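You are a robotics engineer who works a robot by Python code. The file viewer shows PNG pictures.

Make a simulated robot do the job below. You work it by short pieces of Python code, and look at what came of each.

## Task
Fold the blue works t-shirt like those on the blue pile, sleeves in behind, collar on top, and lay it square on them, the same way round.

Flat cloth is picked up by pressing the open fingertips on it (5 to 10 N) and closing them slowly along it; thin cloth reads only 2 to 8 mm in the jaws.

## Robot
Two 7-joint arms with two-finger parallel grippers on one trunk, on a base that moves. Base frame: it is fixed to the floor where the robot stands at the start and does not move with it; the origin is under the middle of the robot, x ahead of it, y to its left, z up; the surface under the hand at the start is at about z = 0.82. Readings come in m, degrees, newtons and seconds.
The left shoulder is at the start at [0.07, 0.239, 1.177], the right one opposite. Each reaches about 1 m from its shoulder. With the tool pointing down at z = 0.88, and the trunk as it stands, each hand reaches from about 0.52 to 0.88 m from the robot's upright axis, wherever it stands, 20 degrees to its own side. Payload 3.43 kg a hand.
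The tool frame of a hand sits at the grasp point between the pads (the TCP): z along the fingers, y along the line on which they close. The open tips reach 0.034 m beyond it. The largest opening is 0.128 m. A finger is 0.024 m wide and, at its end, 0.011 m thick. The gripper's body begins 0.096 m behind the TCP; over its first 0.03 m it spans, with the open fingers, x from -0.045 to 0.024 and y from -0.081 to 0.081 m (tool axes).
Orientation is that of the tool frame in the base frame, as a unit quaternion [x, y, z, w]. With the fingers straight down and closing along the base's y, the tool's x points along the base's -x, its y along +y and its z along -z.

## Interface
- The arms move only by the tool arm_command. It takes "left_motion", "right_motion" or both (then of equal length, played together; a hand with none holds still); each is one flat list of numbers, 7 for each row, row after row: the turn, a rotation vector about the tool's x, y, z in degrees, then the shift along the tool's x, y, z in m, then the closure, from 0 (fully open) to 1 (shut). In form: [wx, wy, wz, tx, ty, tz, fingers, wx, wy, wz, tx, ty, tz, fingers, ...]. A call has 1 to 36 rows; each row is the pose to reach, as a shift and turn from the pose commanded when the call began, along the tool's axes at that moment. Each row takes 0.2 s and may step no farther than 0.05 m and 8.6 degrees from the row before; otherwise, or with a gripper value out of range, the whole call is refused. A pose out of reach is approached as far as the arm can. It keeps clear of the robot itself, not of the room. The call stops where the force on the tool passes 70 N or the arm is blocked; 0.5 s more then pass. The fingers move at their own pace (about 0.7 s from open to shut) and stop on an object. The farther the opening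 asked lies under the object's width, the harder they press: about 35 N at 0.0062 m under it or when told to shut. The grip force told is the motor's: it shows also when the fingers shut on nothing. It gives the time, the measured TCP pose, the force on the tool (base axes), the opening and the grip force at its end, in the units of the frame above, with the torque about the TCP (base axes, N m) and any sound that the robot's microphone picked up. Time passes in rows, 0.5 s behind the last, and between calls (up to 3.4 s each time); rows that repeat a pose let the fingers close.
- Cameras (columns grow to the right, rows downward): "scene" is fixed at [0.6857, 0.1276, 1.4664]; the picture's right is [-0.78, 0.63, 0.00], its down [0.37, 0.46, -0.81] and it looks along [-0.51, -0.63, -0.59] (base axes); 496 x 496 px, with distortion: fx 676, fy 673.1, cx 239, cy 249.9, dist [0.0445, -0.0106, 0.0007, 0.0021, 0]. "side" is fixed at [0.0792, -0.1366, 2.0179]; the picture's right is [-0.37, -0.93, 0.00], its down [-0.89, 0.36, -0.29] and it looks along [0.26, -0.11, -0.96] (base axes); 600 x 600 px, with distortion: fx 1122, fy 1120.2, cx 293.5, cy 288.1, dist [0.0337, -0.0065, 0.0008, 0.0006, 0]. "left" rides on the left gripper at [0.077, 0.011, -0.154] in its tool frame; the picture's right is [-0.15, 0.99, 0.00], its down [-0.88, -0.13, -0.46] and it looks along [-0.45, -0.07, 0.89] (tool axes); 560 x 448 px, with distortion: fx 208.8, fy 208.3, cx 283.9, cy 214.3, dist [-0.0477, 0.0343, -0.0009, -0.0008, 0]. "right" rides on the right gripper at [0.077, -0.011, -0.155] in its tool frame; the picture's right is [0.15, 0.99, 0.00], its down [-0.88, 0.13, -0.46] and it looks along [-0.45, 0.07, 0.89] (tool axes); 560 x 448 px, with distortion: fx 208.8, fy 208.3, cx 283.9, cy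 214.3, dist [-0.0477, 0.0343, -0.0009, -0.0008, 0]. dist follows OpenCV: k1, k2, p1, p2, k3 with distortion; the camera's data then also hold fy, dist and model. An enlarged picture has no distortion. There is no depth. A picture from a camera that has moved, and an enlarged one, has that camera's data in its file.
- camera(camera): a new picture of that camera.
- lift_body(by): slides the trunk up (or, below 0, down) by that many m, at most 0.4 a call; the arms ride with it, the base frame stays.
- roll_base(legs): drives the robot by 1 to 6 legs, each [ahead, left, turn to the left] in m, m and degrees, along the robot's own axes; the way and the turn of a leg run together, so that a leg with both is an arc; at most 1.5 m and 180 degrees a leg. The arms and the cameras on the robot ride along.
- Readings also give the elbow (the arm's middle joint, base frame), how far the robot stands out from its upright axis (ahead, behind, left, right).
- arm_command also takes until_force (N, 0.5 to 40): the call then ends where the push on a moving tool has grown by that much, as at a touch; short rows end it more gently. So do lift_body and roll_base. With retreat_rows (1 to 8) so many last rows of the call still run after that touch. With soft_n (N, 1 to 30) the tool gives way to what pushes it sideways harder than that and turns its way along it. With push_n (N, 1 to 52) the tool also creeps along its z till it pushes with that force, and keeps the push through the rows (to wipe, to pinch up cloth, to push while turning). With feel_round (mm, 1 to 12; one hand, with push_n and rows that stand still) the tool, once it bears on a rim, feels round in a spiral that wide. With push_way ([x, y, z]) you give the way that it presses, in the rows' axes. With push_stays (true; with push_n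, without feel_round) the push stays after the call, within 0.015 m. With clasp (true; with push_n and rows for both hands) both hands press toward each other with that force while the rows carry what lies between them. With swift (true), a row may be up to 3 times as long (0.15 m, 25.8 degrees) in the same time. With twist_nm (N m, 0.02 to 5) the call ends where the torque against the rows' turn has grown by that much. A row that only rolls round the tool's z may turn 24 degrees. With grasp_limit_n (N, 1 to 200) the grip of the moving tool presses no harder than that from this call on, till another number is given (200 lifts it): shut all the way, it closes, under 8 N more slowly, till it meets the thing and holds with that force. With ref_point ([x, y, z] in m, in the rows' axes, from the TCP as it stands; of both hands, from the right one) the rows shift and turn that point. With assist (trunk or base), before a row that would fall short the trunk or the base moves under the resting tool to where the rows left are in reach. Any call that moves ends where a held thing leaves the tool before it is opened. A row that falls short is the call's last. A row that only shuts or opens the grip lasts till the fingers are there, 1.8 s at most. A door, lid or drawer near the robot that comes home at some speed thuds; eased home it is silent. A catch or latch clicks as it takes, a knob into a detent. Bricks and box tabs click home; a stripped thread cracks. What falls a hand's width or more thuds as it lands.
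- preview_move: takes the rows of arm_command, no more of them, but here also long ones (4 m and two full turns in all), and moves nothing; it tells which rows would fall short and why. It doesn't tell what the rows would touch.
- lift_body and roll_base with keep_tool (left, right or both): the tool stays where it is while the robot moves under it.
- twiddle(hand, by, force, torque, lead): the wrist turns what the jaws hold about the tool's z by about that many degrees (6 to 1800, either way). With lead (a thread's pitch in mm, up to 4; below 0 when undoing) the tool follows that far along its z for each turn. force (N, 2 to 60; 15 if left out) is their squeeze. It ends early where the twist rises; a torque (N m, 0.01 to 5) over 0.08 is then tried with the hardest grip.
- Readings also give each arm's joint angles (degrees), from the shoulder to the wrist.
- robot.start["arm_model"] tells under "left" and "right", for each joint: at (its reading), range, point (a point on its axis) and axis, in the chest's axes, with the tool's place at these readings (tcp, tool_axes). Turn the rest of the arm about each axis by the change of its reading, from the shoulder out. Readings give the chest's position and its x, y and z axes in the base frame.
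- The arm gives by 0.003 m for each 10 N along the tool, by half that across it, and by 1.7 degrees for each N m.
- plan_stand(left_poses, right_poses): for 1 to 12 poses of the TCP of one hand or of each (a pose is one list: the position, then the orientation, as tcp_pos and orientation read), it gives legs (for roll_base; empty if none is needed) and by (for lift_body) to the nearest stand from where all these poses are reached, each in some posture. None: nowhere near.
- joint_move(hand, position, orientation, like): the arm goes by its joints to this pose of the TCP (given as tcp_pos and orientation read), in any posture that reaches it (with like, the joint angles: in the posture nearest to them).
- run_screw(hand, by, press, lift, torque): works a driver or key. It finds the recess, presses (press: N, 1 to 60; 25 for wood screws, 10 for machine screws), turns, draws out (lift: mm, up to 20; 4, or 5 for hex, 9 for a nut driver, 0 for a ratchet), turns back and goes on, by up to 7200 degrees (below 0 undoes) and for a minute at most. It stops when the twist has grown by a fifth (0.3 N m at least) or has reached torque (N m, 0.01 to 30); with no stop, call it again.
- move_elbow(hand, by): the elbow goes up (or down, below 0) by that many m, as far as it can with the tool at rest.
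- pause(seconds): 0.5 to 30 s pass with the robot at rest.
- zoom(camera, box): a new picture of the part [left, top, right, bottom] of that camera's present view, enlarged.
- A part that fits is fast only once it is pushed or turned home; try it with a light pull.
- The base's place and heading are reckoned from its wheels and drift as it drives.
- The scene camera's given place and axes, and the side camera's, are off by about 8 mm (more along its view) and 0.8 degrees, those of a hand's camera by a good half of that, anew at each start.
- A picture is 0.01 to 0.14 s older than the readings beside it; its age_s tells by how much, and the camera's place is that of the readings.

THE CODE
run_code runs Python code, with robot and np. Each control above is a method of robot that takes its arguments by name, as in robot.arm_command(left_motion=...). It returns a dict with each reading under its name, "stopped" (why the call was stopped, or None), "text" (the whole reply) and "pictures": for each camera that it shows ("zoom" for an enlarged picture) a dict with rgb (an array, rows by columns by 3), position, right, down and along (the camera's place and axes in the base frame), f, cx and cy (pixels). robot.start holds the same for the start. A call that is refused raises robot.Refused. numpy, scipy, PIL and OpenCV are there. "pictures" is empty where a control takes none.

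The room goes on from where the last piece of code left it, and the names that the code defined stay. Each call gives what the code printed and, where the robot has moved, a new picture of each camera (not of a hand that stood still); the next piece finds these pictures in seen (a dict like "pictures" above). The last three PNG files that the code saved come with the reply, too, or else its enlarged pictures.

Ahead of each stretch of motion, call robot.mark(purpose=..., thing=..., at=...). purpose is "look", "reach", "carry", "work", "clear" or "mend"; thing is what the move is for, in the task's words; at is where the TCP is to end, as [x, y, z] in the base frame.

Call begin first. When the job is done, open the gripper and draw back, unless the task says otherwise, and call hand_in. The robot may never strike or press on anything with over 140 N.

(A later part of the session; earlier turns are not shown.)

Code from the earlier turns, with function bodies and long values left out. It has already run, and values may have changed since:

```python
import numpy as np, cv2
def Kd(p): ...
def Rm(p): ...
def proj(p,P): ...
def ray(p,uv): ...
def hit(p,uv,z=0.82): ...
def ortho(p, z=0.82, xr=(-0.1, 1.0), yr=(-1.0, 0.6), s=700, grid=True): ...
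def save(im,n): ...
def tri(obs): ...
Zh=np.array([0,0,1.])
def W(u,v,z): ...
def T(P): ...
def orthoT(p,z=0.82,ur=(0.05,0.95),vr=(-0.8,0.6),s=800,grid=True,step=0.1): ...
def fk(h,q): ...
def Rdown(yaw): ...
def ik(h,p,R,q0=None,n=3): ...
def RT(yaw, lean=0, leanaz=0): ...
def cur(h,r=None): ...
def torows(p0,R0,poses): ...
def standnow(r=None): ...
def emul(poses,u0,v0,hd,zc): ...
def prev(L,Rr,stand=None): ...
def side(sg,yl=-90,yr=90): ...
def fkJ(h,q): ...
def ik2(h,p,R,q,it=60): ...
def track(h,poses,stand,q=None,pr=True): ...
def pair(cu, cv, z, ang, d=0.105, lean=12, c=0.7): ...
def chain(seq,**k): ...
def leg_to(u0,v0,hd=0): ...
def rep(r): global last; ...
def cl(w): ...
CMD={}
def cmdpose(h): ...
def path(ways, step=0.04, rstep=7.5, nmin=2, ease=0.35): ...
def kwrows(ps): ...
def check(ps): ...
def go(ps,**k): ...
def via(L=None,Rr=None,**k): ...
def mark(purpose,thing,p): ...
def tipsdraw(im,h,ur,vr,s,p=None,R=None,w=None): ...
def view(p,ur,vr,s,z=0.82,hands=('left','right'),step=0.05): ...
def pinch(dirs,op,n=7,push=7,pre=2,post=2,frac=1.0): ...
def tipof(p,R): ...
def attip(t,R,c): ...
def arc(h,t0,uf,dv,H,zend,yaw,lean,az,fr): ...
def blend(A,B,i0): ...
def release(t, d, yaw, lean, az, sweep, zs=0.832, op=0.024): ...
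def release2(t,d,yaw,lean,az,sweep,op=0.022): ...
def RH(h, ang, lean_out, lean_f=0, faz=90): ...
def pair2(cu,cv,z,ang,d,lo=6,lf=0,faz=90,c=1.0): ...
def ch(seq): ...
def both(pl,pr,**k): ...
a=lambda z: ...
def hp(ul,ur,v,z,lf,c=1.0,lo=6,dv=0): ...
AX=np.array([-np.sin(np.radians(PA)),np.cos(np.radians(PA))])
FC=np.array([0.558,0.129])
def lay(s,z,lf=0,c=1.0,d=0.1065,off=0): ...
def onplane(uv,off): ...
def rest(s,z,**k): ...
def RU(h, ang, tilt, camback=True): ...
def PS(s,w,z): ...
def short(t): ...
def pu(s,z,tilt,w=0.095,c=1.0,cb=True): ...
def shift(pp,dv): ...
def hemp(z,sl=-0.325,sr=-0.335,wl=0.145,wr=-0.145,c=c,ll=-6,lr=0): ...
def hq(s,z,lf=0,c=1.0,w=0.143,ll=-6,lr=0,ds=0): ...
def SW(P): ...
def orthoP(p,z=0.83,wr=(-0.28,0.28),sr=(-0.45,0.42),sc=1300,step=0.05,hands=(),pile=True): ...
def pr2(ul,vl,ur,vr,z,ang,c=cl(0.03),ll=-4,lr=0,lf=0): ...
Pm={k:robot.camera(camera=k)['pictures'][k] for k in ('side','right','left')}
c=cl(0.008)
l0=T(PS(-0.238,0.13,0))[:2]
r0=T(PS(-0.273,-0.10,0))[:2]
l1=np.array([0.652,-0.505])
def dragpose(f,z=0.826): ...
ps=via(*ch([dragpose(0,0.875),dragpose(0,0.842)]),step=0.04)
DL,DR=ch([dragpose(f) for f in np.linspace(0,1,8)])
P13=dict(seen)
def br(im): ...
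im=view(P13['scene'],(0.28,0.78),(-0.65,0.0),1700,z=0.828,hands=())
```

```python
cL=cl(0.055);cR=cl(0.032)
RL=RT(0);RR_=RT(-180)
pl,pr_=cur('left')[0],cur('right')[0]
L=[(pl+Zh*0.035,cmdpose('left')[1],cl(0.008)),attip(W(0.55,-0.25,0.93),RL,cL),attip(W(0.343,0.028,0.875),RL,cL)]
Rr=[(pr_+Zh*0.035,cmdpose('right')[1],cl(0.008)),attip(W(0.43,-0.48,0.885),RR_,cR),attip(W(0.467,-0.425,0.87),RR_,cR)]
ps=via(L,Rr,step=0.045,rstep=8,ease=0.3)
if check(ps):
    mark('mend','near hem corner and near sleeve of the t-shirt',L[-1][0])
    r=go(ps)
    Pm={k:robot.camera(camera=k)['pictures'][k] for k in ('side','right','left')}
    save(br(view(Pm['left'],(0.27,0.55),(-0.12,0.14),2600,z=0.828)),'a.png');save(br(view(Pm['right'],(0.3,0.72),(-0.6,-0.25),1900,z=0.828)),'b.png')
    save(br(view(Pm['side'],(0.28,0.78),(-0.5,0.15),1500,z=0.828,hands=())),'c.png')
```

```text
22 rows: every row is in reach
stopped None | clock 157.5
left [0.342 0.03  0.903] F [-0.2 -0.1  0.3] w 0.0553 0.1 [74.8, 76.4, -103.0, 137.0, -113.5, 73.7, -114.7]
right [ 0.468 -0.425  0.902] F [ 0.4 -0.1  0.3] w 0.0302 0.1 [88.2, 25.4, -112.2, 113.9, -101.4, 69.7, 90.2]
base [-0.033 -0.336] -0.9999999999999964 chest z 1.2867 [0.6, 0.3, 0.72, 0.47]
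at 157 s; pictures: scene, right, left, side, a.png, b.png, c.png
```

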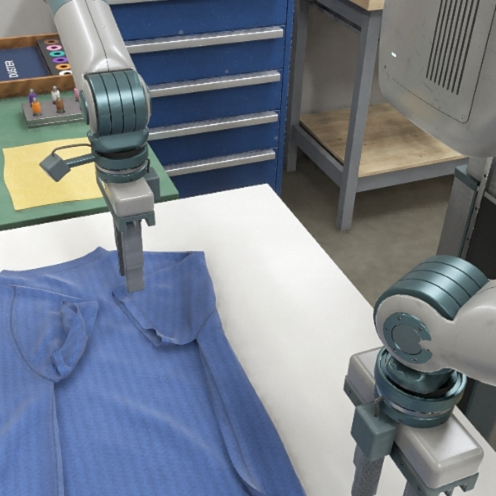

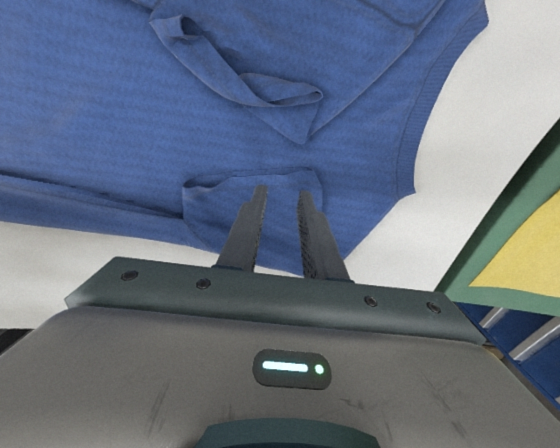

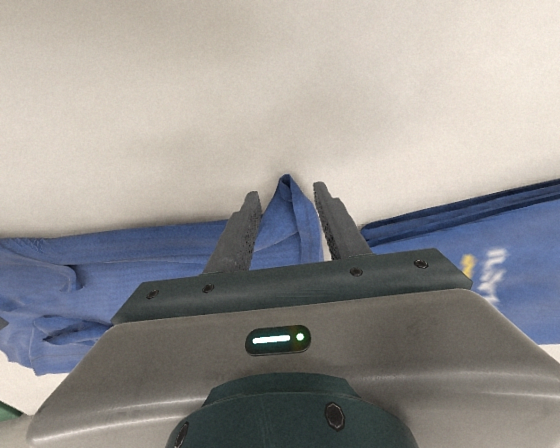

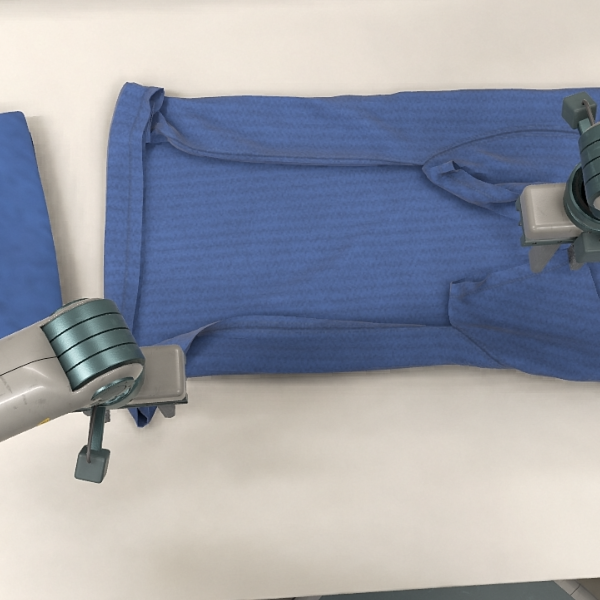

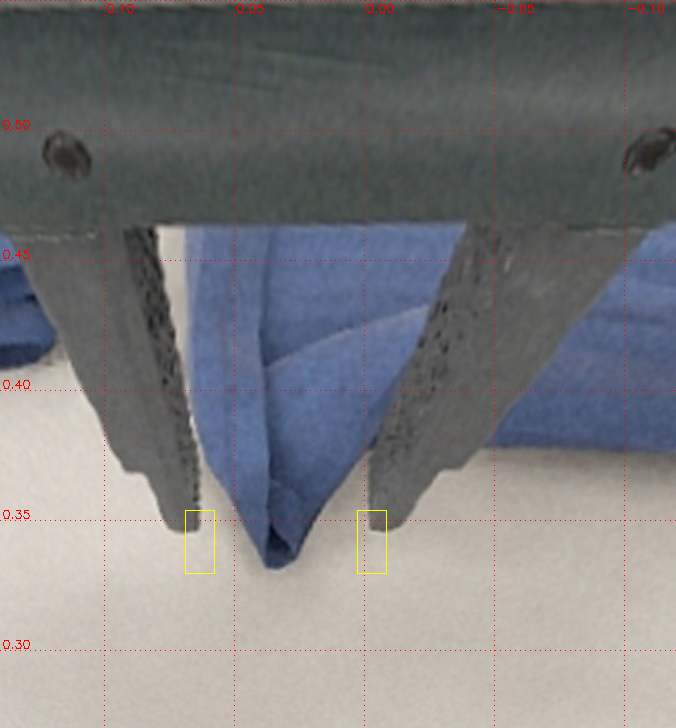

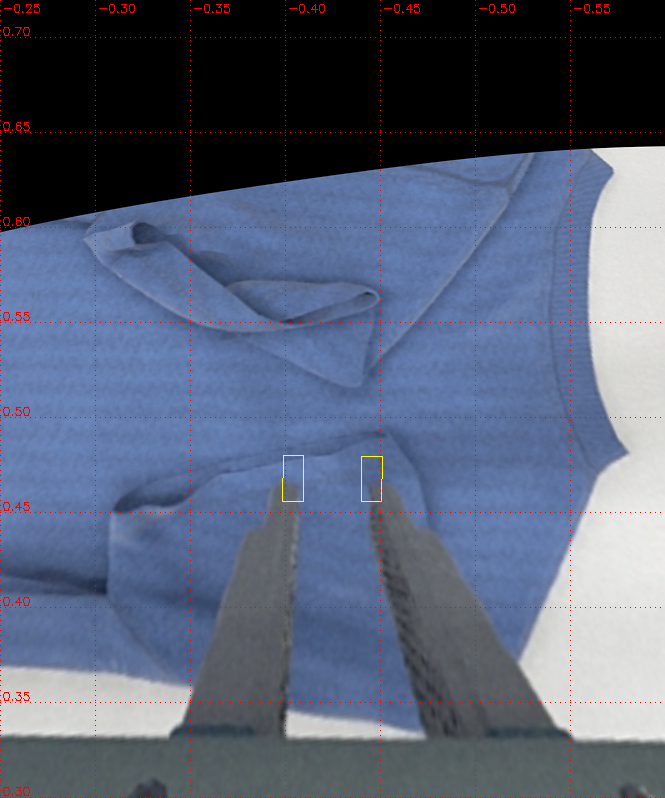

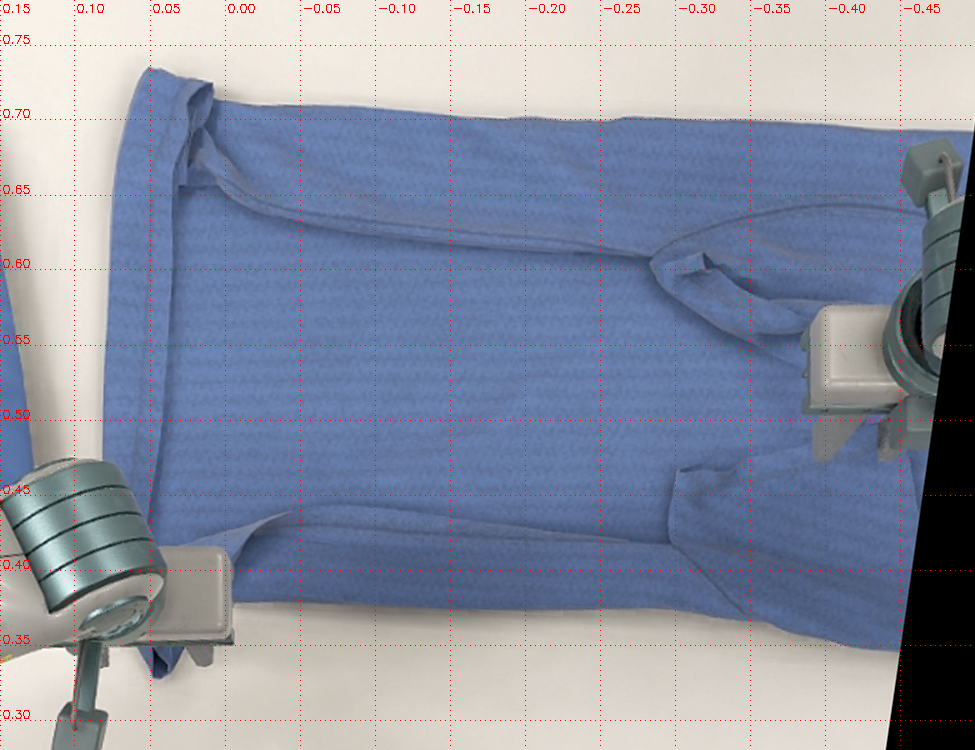

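```python
a=lambda z:(attip(W(0.347,0.033,z),RL,cL),attip(W(0.463,-0.427,z+0.006),RR_,cR))
r=go(both(*a(0.836),step=0.018))
r=go(both(*a(0.812),step=0.0045,ease=0),until_force=3.5)
print(T(tipof(*cur('left'))),T(tipof(*cur('right'))))
pl,Rl,_=cmdpose('left');pr_,Rr0,_=cmdpose('right')
fs=[0,0,0]+list(np.arange(1,8)/7)+[1,1,1]
r=go({'left':[(pl,Rl,cl(0.055*(1-f))) for f in fs],'right':[(pr_,Rr0,cl(0.032*(1-f))) for f in fs]},push_n=6)
save(robot.zoom(camera='left',box=[200,120,380,264])['pictures']['zoom']['rgb'],'a.png')
save(robot.zoom(camera='right',box=[200,120,380,264])['pictures']['zoom']['rgb'],'b.png')
```

```text
stopped None | clock 159.1
left [0.347 0.033 0.87 ] F [0.  0.  0.3] w 0.0553 0.0 [73.1, 74.2, -106.5, 133.5, -117.6, 70.2, -114.1]
right [ 0.465 -0.428  0.874] F [-0.4 -0.1  0.2] w 0.0302 0.1 [86.1, 25.1, -114.3, 112.9, -104.2, 67.7, 90.7]
base [-0.033 -0.336] -0.9999999999999964 chest z 1.2863 [0.6, 0.3, 0.72, 0.47]
stopped stopped in row 6 (right hand): the force on the tool changed by as much as was asked; the commanded pose now lies on the row's line, as far along as the tool got | clock 160.8
left [0.347 0.032 0.854] F [-0.3  1.   1.6] w 0.055 0.0 [71.2, 73.3, -106.9, 132.1, -119.3, 68.8, -113.7]
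right [ 0.465 -0.427  0.859] F [-0.  -0.5  2.2] w 0.033 0.1 [84.6, 24.7, -114.6, 111.8, -105.8, 67.3, 90.7]
base [-0.033 -0.336] -0.9999999999999964 chest z 1.2862 [0.6, 0.3, 0.72, 0.47]
[0.347 0.032 0.82 ] [ 0.464 -0.427  0.825]
stopped None | clock 169.4
left [0.347 0.033 0.854] F [ 0.1 -0.3  4.7] w 0.0043 4.6 [70.9, 73.3, -106.6, 131.9, -119.1, 68.7, -114.2]
right [ 0.465 -0.427  0.858] F [-0.6 -0.5  7.2] w 0.0037 10.2 [84.3, 24.8, -114.4, 111.5, -105.7, 67.3, 90.4]
base [-0.033 -0.336] -0.9999999999999964 chest z 1.2864 [0.6, 0.3, 0.72, 0.47]
at 169 s; pictures: scene, right, left, side, a.png, b.png
```

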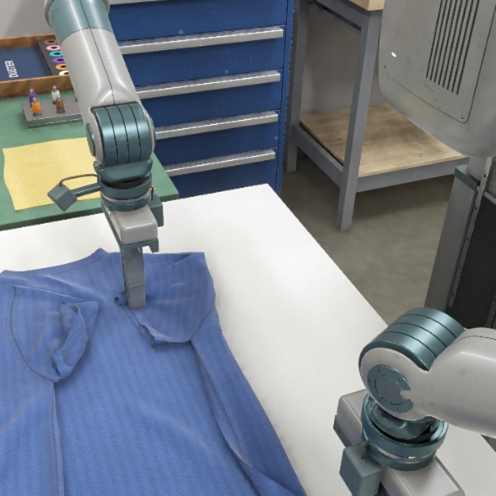

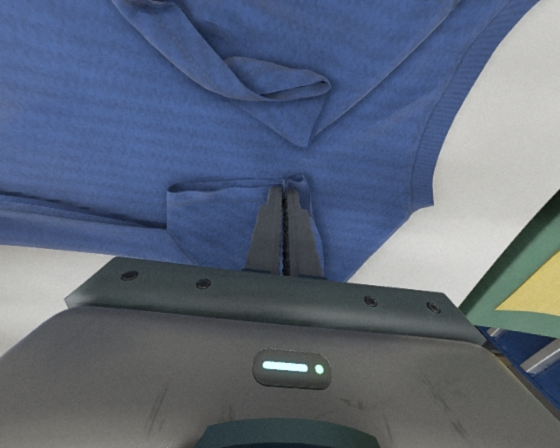

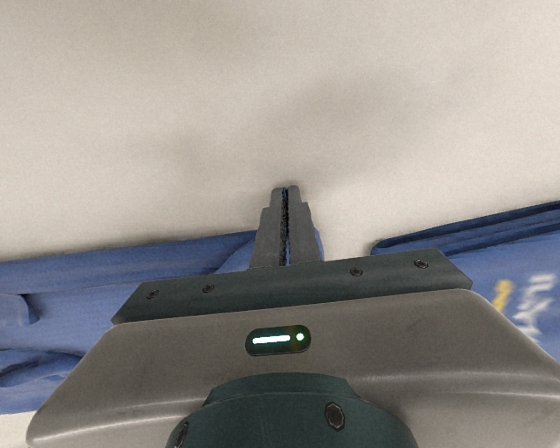

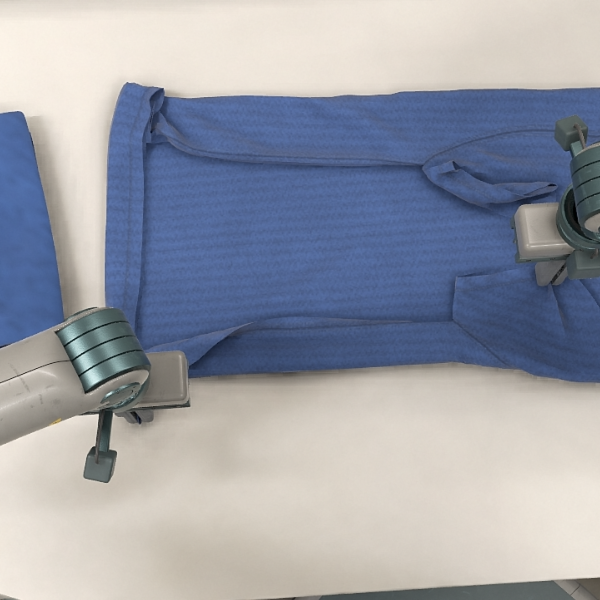

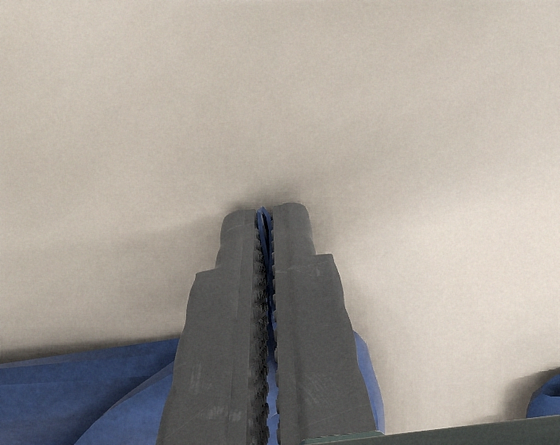

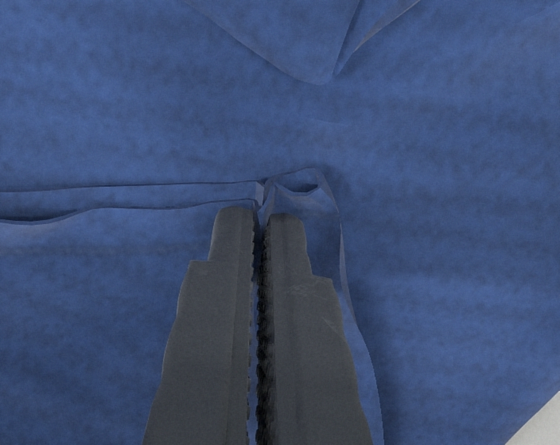

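```python
def nf(ul,vl,zl,ln,ur,vr,zr,ln2=0,c=1.0): return attip(W(ul,vl,zl),RT(0,ln,0),c),attip(W(ur,vr,zr),RT(-180,ln2,0),c)
seq=[nf(0.356,0.040,0.872,3,0.447,-0.427,0.895),nf(0.415,0.05,0.932,12,0.47,-0.426,0.965),nf(0.495,0.052,0.925,22,0.552,-0.425,0.955,5)]
fin=[nf(0.572,0.052,0.845,34,0.635,-0.424,0.858,10)]
ps=via(*ch(seq),step=0.025);F=ch(fin)
if check({'left':ps['left']+F[0],'right':ps['right']+F[1]}):
    mark('mend','near side fold of the t-shirt',F[0][0][0])
    r=go(ps)
    Pm={k:robot.camera(camera=k)['pictures'][k] for k in ('side','right','left','scene')}
    save(br(view(Pm['side'],(0.28,0.78),(-0.5,0.15),1500,z=0.828,hands=())),'c.png')
```

```text
14 rows: every row is in reach
stopped None | clock 172.6
left [0.507 0.052 0.955] F [-0.6  0.9 -0.9] w 0.0043 4.5 [84.0, 55.6, -98.1, 93.2, -80.6, 94.4, -141.8]
right [ 0.555 -0.425  0.988] F [-0.3 -0.3 -0.2] w 0.0035 9.6 [93.8, 23.8, -105.0, 97.3, -83.5, 77.7, 70.6]
base [-0.033 -0.336] -0.9999999999999964 chest z 1.2862 [0.7, 0.3, 0.65, 0.46]
at 173 s; pictures: scene, right, left, side, c.png
```

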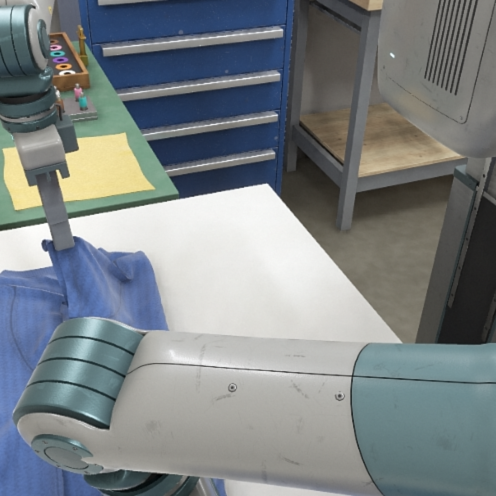

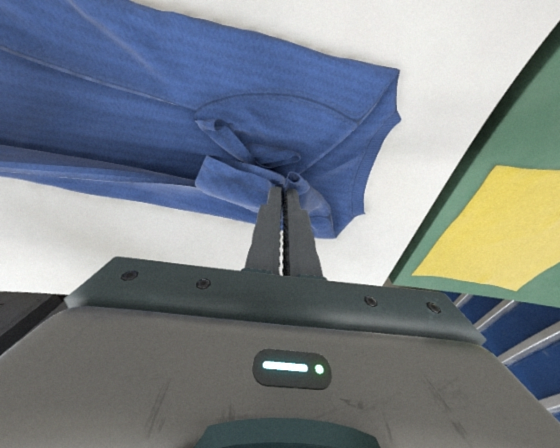

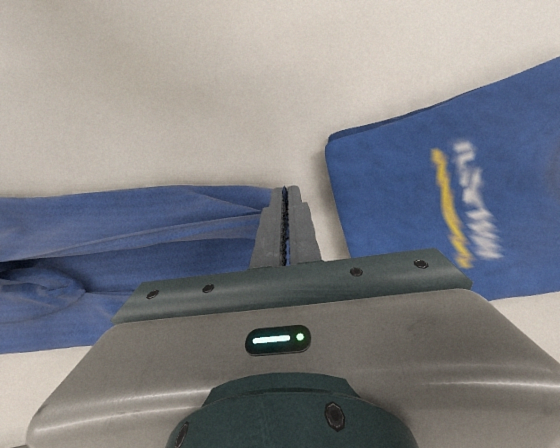

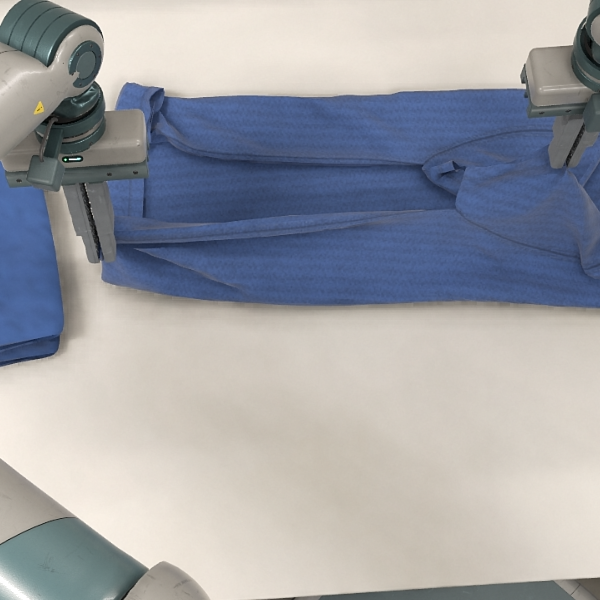

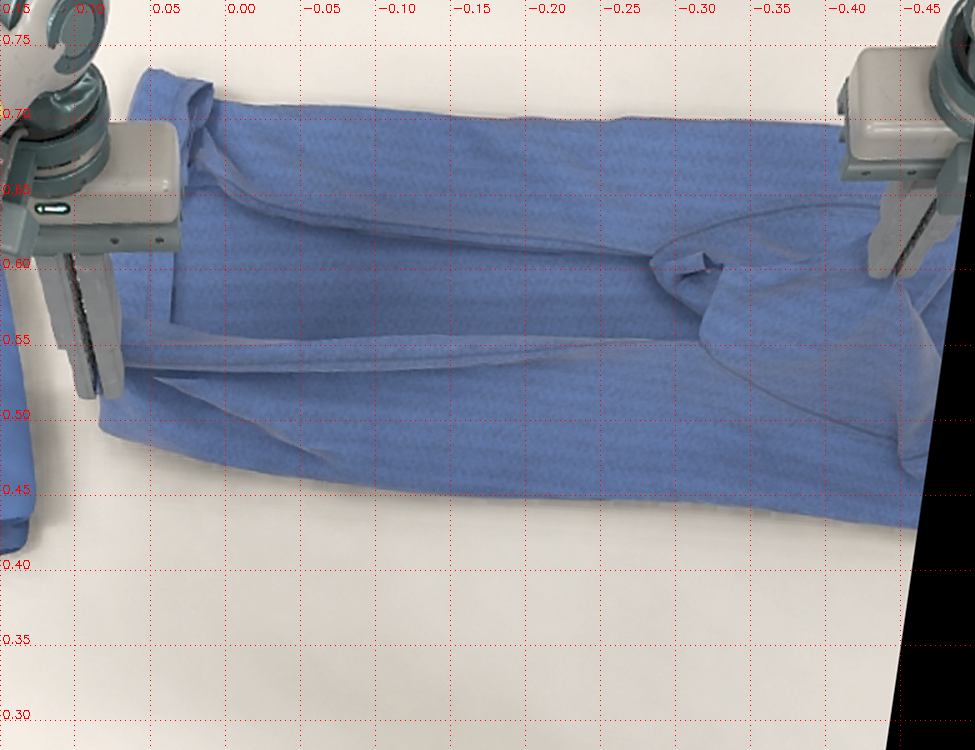

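```python
ps=via(*ch([nf(0.503,0.051,0.885,26,0.584,-0.425,0.91,7),nf(0.515,0.05,0.846,30,0.605,-0.425,0.858,10)]),step=0.022)
r=go(ps)
Pm={k:robot.camera(camera=k)['pictures'][k] for k in ('side','right','left','scene')}
save(br(view(Pm['side'],(0.33,0.78),(-0.5,0.15),1500,z=0.83,hands=())),'a.png')
save(br(view(Pm['right'],(0.33,0.78),(-0.65,-0.15),1500,z=0.83,hands=())),'b.png')
save(br(view(Pm['left'],(0.33,0.78),(-0.3,0.2),1500,z=0.83,hands=())),'c.png')
```

```text
stopped None | clock 175.0
left [0.531 0.05  0.874] F [-0.4  1.2  0.7] w 0.004 3.5 [77.1, 45.8, -100.9, 74.3, -78.7, 94.1, -151.3]
right [ 0.611 -0.425  0.889] F [-0.3  0.   0.4] w 0.0035 10.0 [84.4, 16.8, -107.0, 74.8, -81.8, 76.0, 55.2]
base [-0.033 -0.336] -0.9999999999999964 chest z 1.2871 [0.77, 0.3, 0.6, 0.42]
at 175 s; pictures: scene, right, left, side, a.png, b.png, c.png
```

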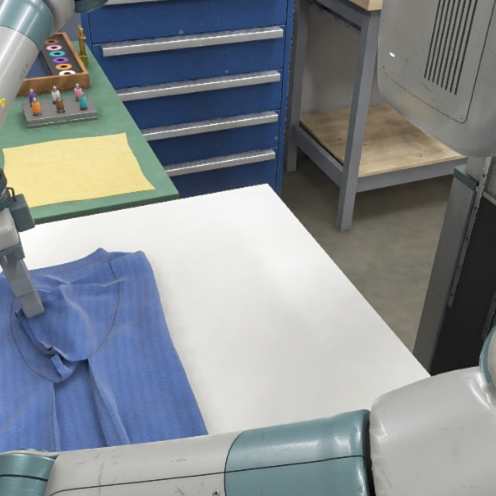

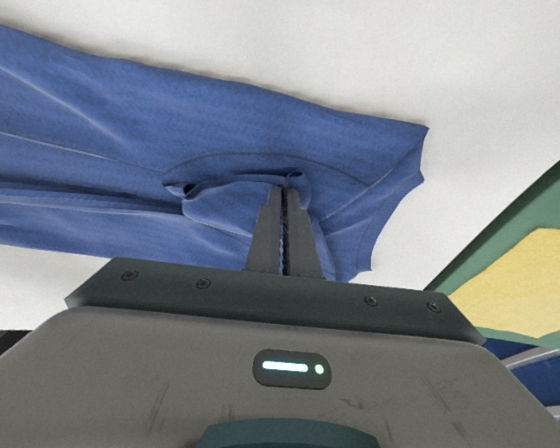

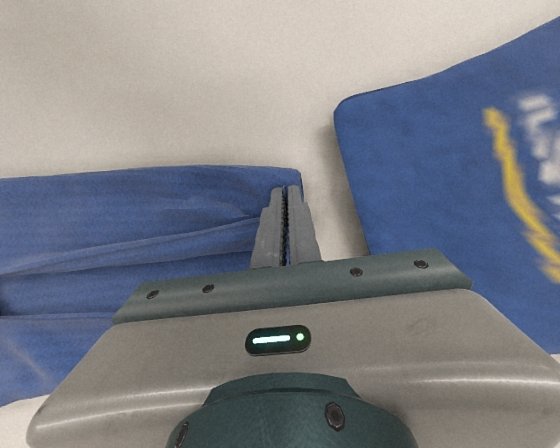

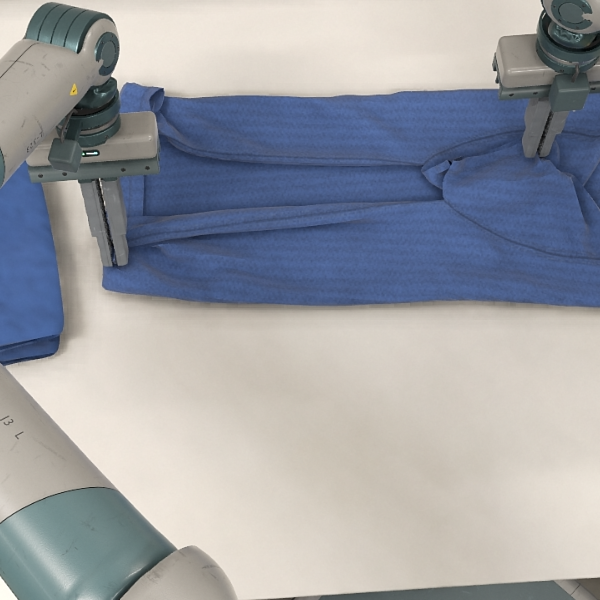

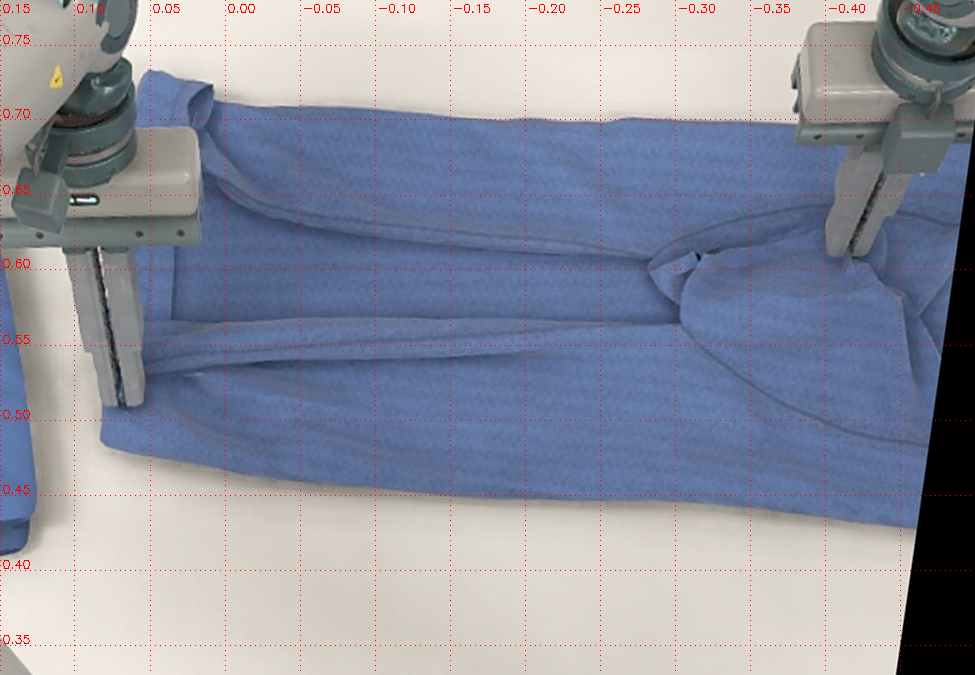

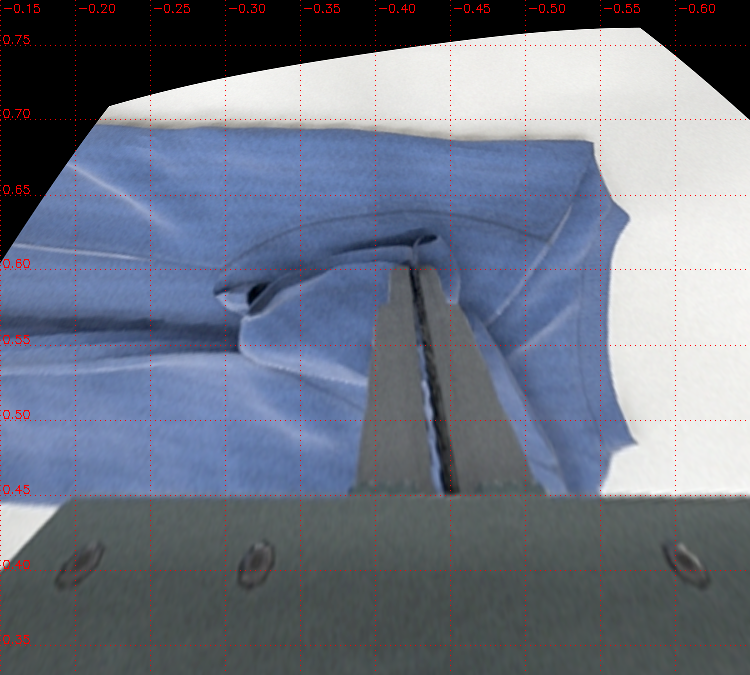

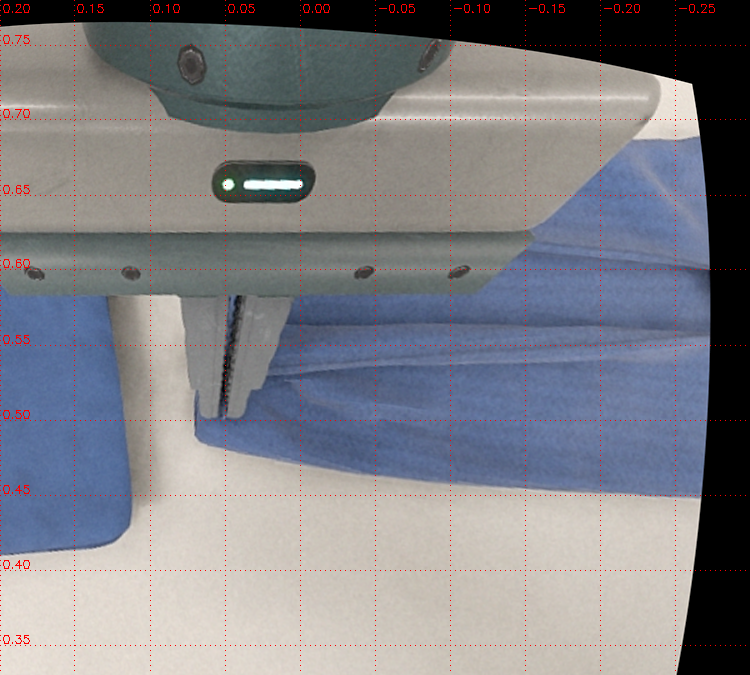

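```python
rel=[nf(0.513,0.05,0.845,30,0.605,-0.425,0.857,10,c=cl(0.014)),nf(0.513,0.05,0.846,30,0.605,-0.425,0.859,10,c=cl(0.028)),nf(0.518,0.05,0.856,28,0.605,-0.425,0.87,9,c=cl(0.034)),nf(0.528,0.048,0.885,22,0.60,-0.42,0.895,6,c=cl(0.036)),nf(0.545,0.04,0.92,15,0.585,-0.40,0.925,3,c=cl(0.036))]
L2,R2=ch(rel)
mark('clear','near side of the t-shirt',L2[-1][0])
r=go({'left':L2,'right':R2})
Pm={k:robot.camera(camera=k)['pictures'][k] for k in ('side','right','left','scene')}
save(br(view(Pm['side'],(0.33,0.78),(-0.5,0.15),1500,z=0.83,hands=())),'a.png')
save(br(view(Pm['right'],(0.33,0.78),(-0.65,-0.15),1500,z=0.83,hands=())),'b.png')
save(robot.zoom(camera='left',box=[120,100,400,300])['pictures']['zoom']['rgb'],'c.png')
```

```text
stopped None | clock 176.9
left [0.554 0.04  0.951] F [-0.3  0.5 -0.1] w 0.037 0.0 [84.1, 52.7, -97.2, 89.8, -84.6, 89.8, -142.3]
right [ 0.586 -0.4    0.957] F [ 0.7 -0.5  0.2] w 0.0365 0.1 [91.2, 19.0, -106.1, 89.7, -86.0, 75.2, 68.5]
base [-0.033 -0.336] -0.9999999999999964 chest z 1.2871 [0.73, 0.3, 0.64, 0.43]
at 177 s; pictures: scene, right, left, side, a.png, b.png, c.png
```

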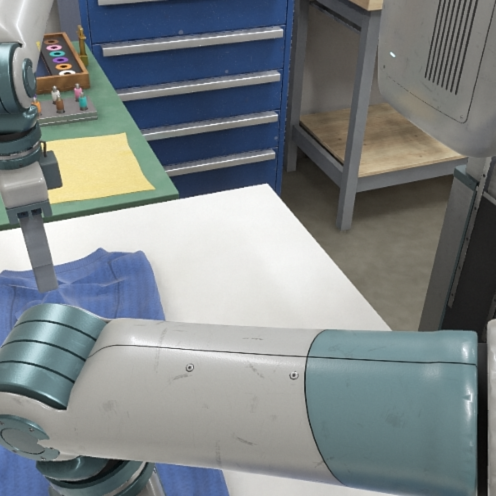

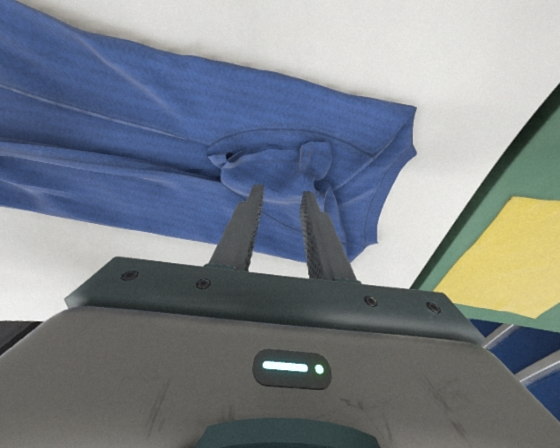

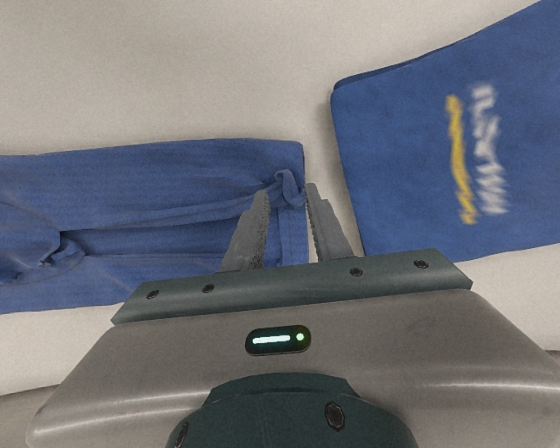

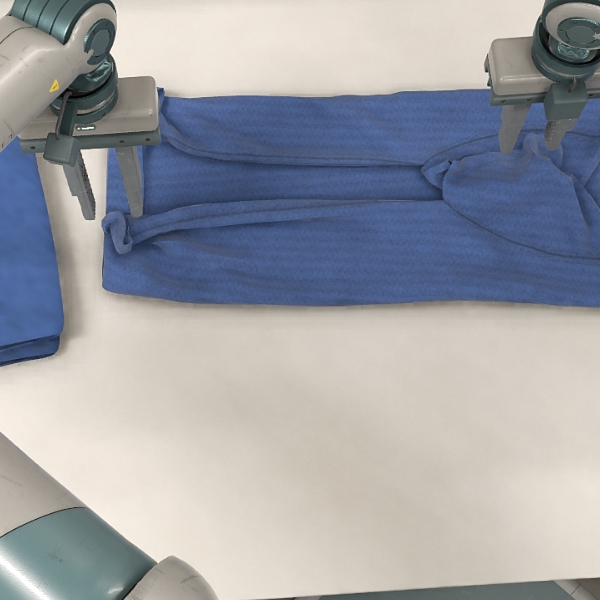

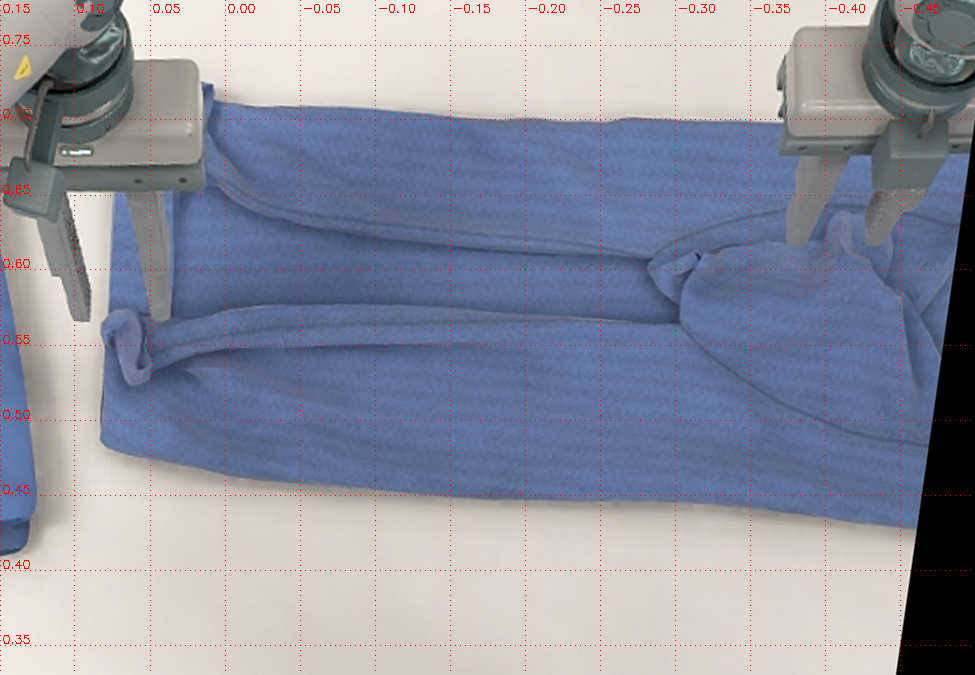

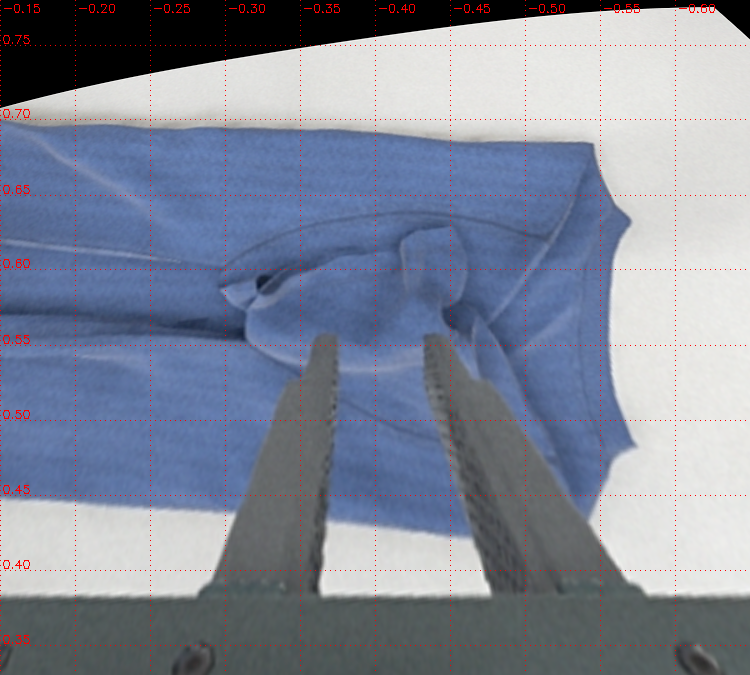

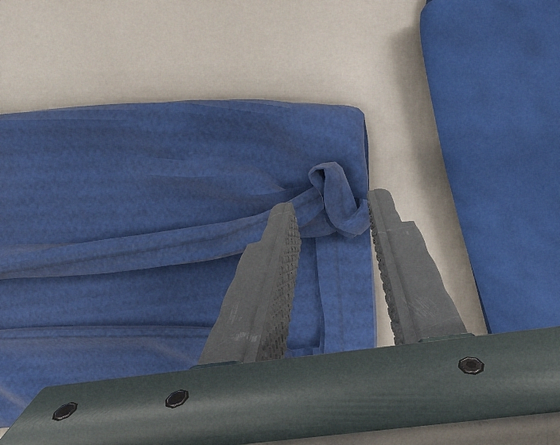

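```python
OPF=0.044;c=cl(OPF)
def hm(l,rr,z,ang,lf=0,c=c,ll=0,lr=11):
    return attip(W(l[0],l[1],z),RH('left',ang,ll,lf,ang+90),c),attip(W(rr[0],rr[1],z),RH('right',ang,lr,lf,ang+90),c)
gl=np.array([0.682,-0.028]);gr=np.array([0.495,-0.012])
el=T(PS(0.225,0.092,0))[:2];er=T(PS(0.228,-0.095,0))[:2];print(el,er)
for u0,v0 in ((0,0.10),(0,0.12),(0,0.14)):
    st=(u0,v0,0,1.287)
    s=[hm(gl,gr,0.92,-3),hm(gl,gr,0.826,-3),hm(gl+[-0.01,0.07],gr+[-0.01,0.06],0.97,2,-8),hm(el+[0.01,-0.05],er+[0.01,-0.05],0.97,10,-10),hm(el,er,0.868,10,0),hm(el+[0,0.02],er+[0,0.02],0.868,10,0)]
    print(u0,v0,short(prev(*ch(s),stand=st)['text']))
```

```text
[0.611 0.366] [0.426 0.338]
0 0.1 ['every row is in reach']
0 0.12 ['every row is in reach']
0 0.14 ['every row is in reach']
at 177 s; pictures: scene, side
```

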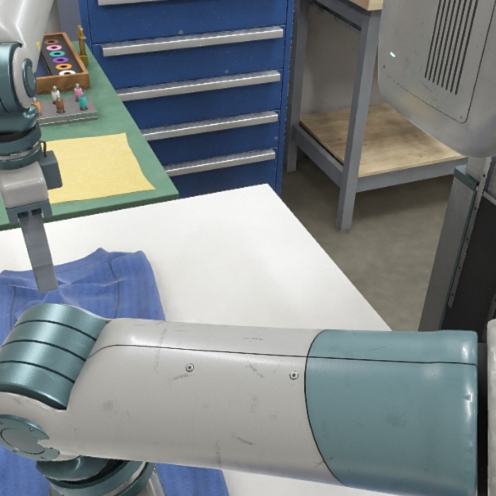

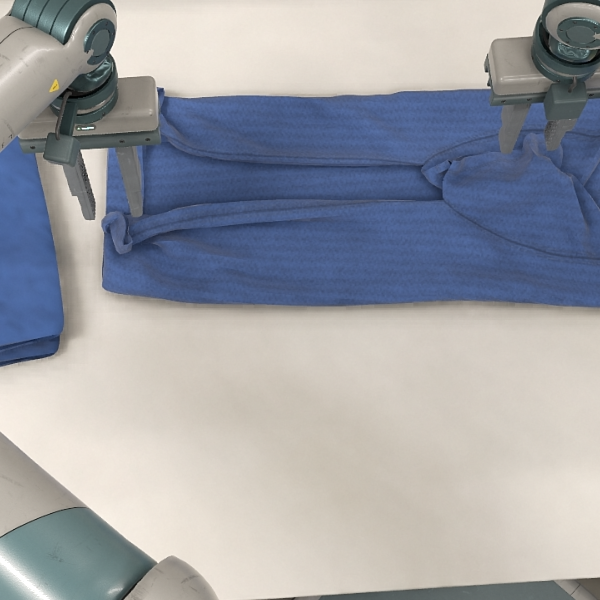

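```python
mark('reach','hem end of the t-shirt',W(0.682,-0.028,0.86))
r=rep(robot.roll_base(legs=[leg_to(0.0,0.115)]));CMD.clear()
Pm={k:robot.camera(camera=k)['pictures'][k] for k in ('side','right','left','scene')};P14=Pm
save(orthoP(Pm['left'],z=0.852,sr=(-0.2,0.42)),'b.png');save(orthoP(Pm['right'],z=0.852,sr=(-0.2,0.42)),'c.png')
save(br(view(Pm['right'],(0.4,0.78),(-0.2,0.2),2000,z=0.83,hands=())),'a.png')
```

```text
stopped None | clock 180.1
left [0.575 0.487 0.95 ] F [-0.3  0.4  0. ] w 0.037 0.0 [84.0, 52.7, -97.2, 89.7, -84.5, 89.8, -142.4]
right [0.618 0.048 0.957] F [-0.6  0.2  0.1] w 0.0365 0.1 [91.1, 19.0, -106.2, 89.5, -86.0, 75.2, 68.4]
base [-0.002  0.096] 0.5000000000000036 chest z 1.287 [0.73, 0.3, 0.64, 0.42]
at 180 s; pictures: scene, right, left, side, b.png, c.png, a.png
```

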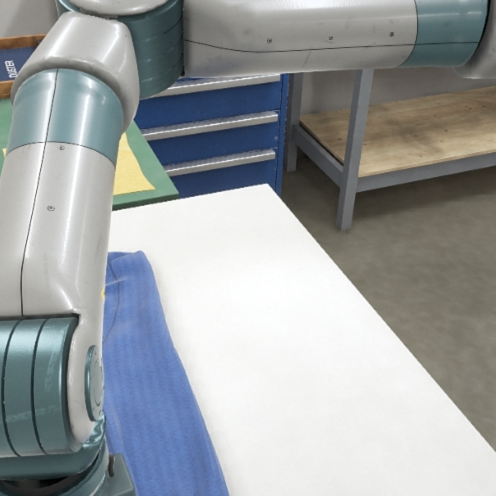

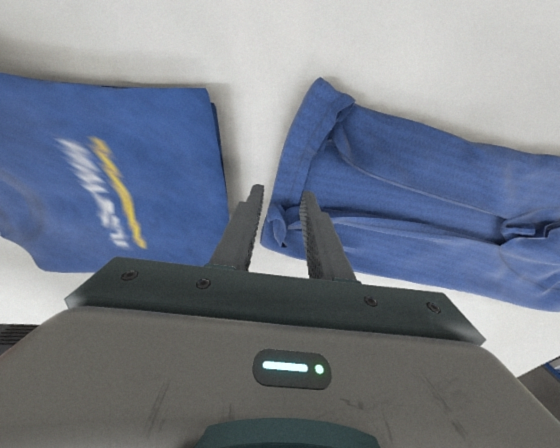

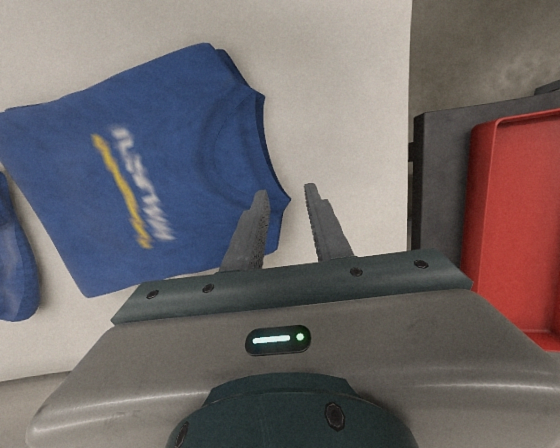

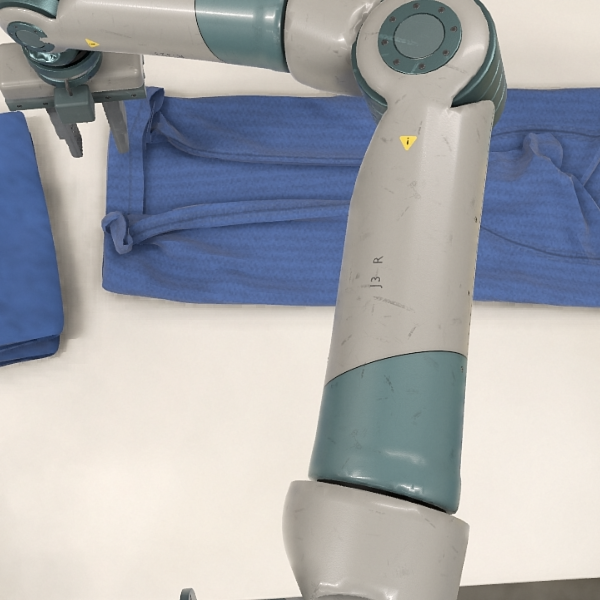

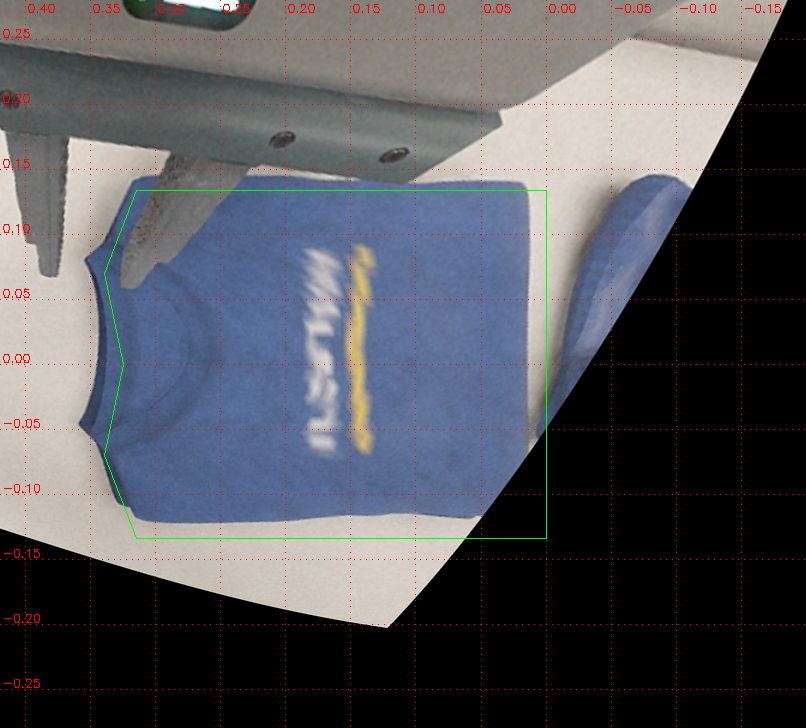

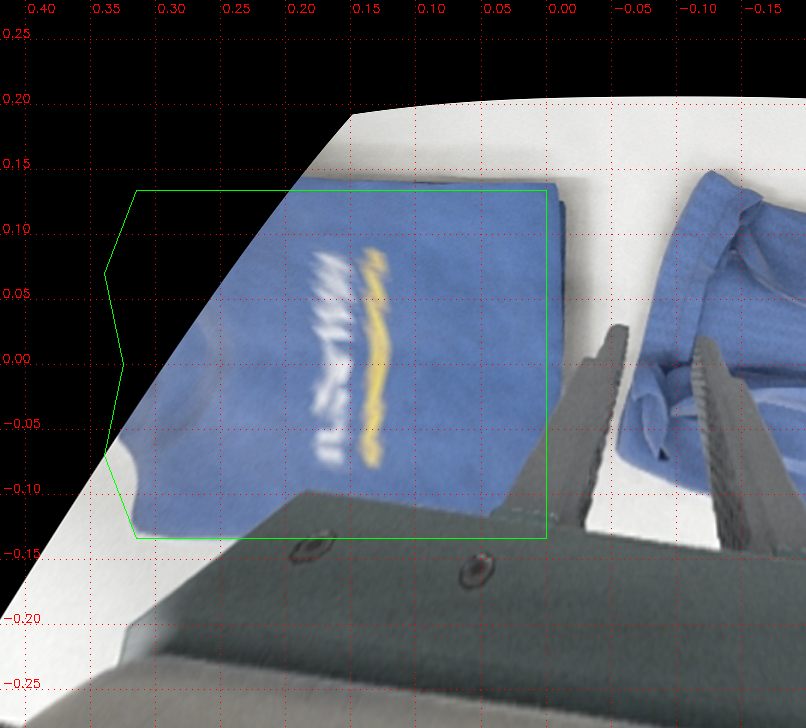

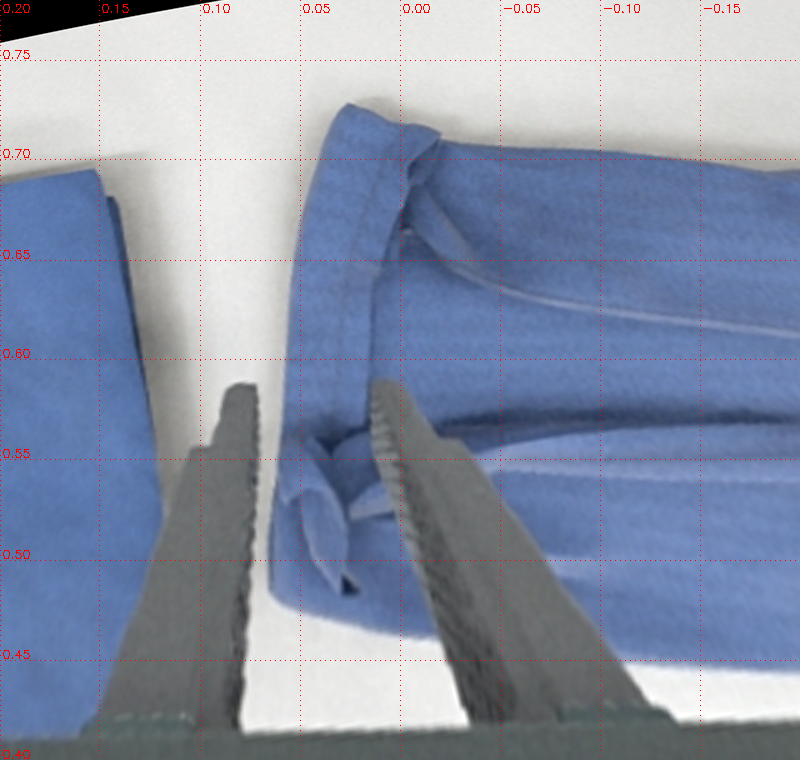

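```python
FC=FC+AX*0.004+np.array([AX[1],-AX[0]])*0.007
gl=np.array([0.679,-0.052]);gr=np.array([0.49,-0.024])
mid=(attip(W(0.68,0.2,0.935),RT(0,5,0),c),attip(W(0.5,-0.02,0.93),RH('right',-2,8),c))
ps=via(*ch([mid,hm(gl,gr,0.885,-2)]),step=0.045,ease=0.3)
lo=ch([hm(gl,gr,0.824,-2)])
if check({'left':ps['left']+lo[0],'right':ps['right']+lo[1]}):
    r=go(ps)
    Pm={k:robot.camera(camera=k)['pictures'][k] for k in ('side','right','left','scene')}
    save(br(view(Pm['left'],(0.52,0.78),(-0.18,0.12),2600,z=0.83)),'a.png');save(br(view(Pm['right'],(0.4,0.66),(-0.18,0.12),2600,z=0.83)),'b.png')
```

```text
16 rows: every row is in reach
stopped None | clock 184.6
left [ 0.68  -0.052  0.917] F [-0.7 -0.4  0.1] w 0.043 0.0 [80.5, -12.6, -97.2, 45.4, -93.4, 79.7, -123.4]
right [ 0.483 -0.024  0.918] F [-0.1 -0.4  0. ] w 0.0425 0.2 [88.9, 31.5, -114.0, 127.3, -117.6, 73.8, 104.5]
base [-0.002  0.095] 0.5000000000000036 chest z 1.2898 [0.73, 0.3, 0.31, 0.52]
at 185 s; pictures: scene, right, left, side, a.png, b.png
```

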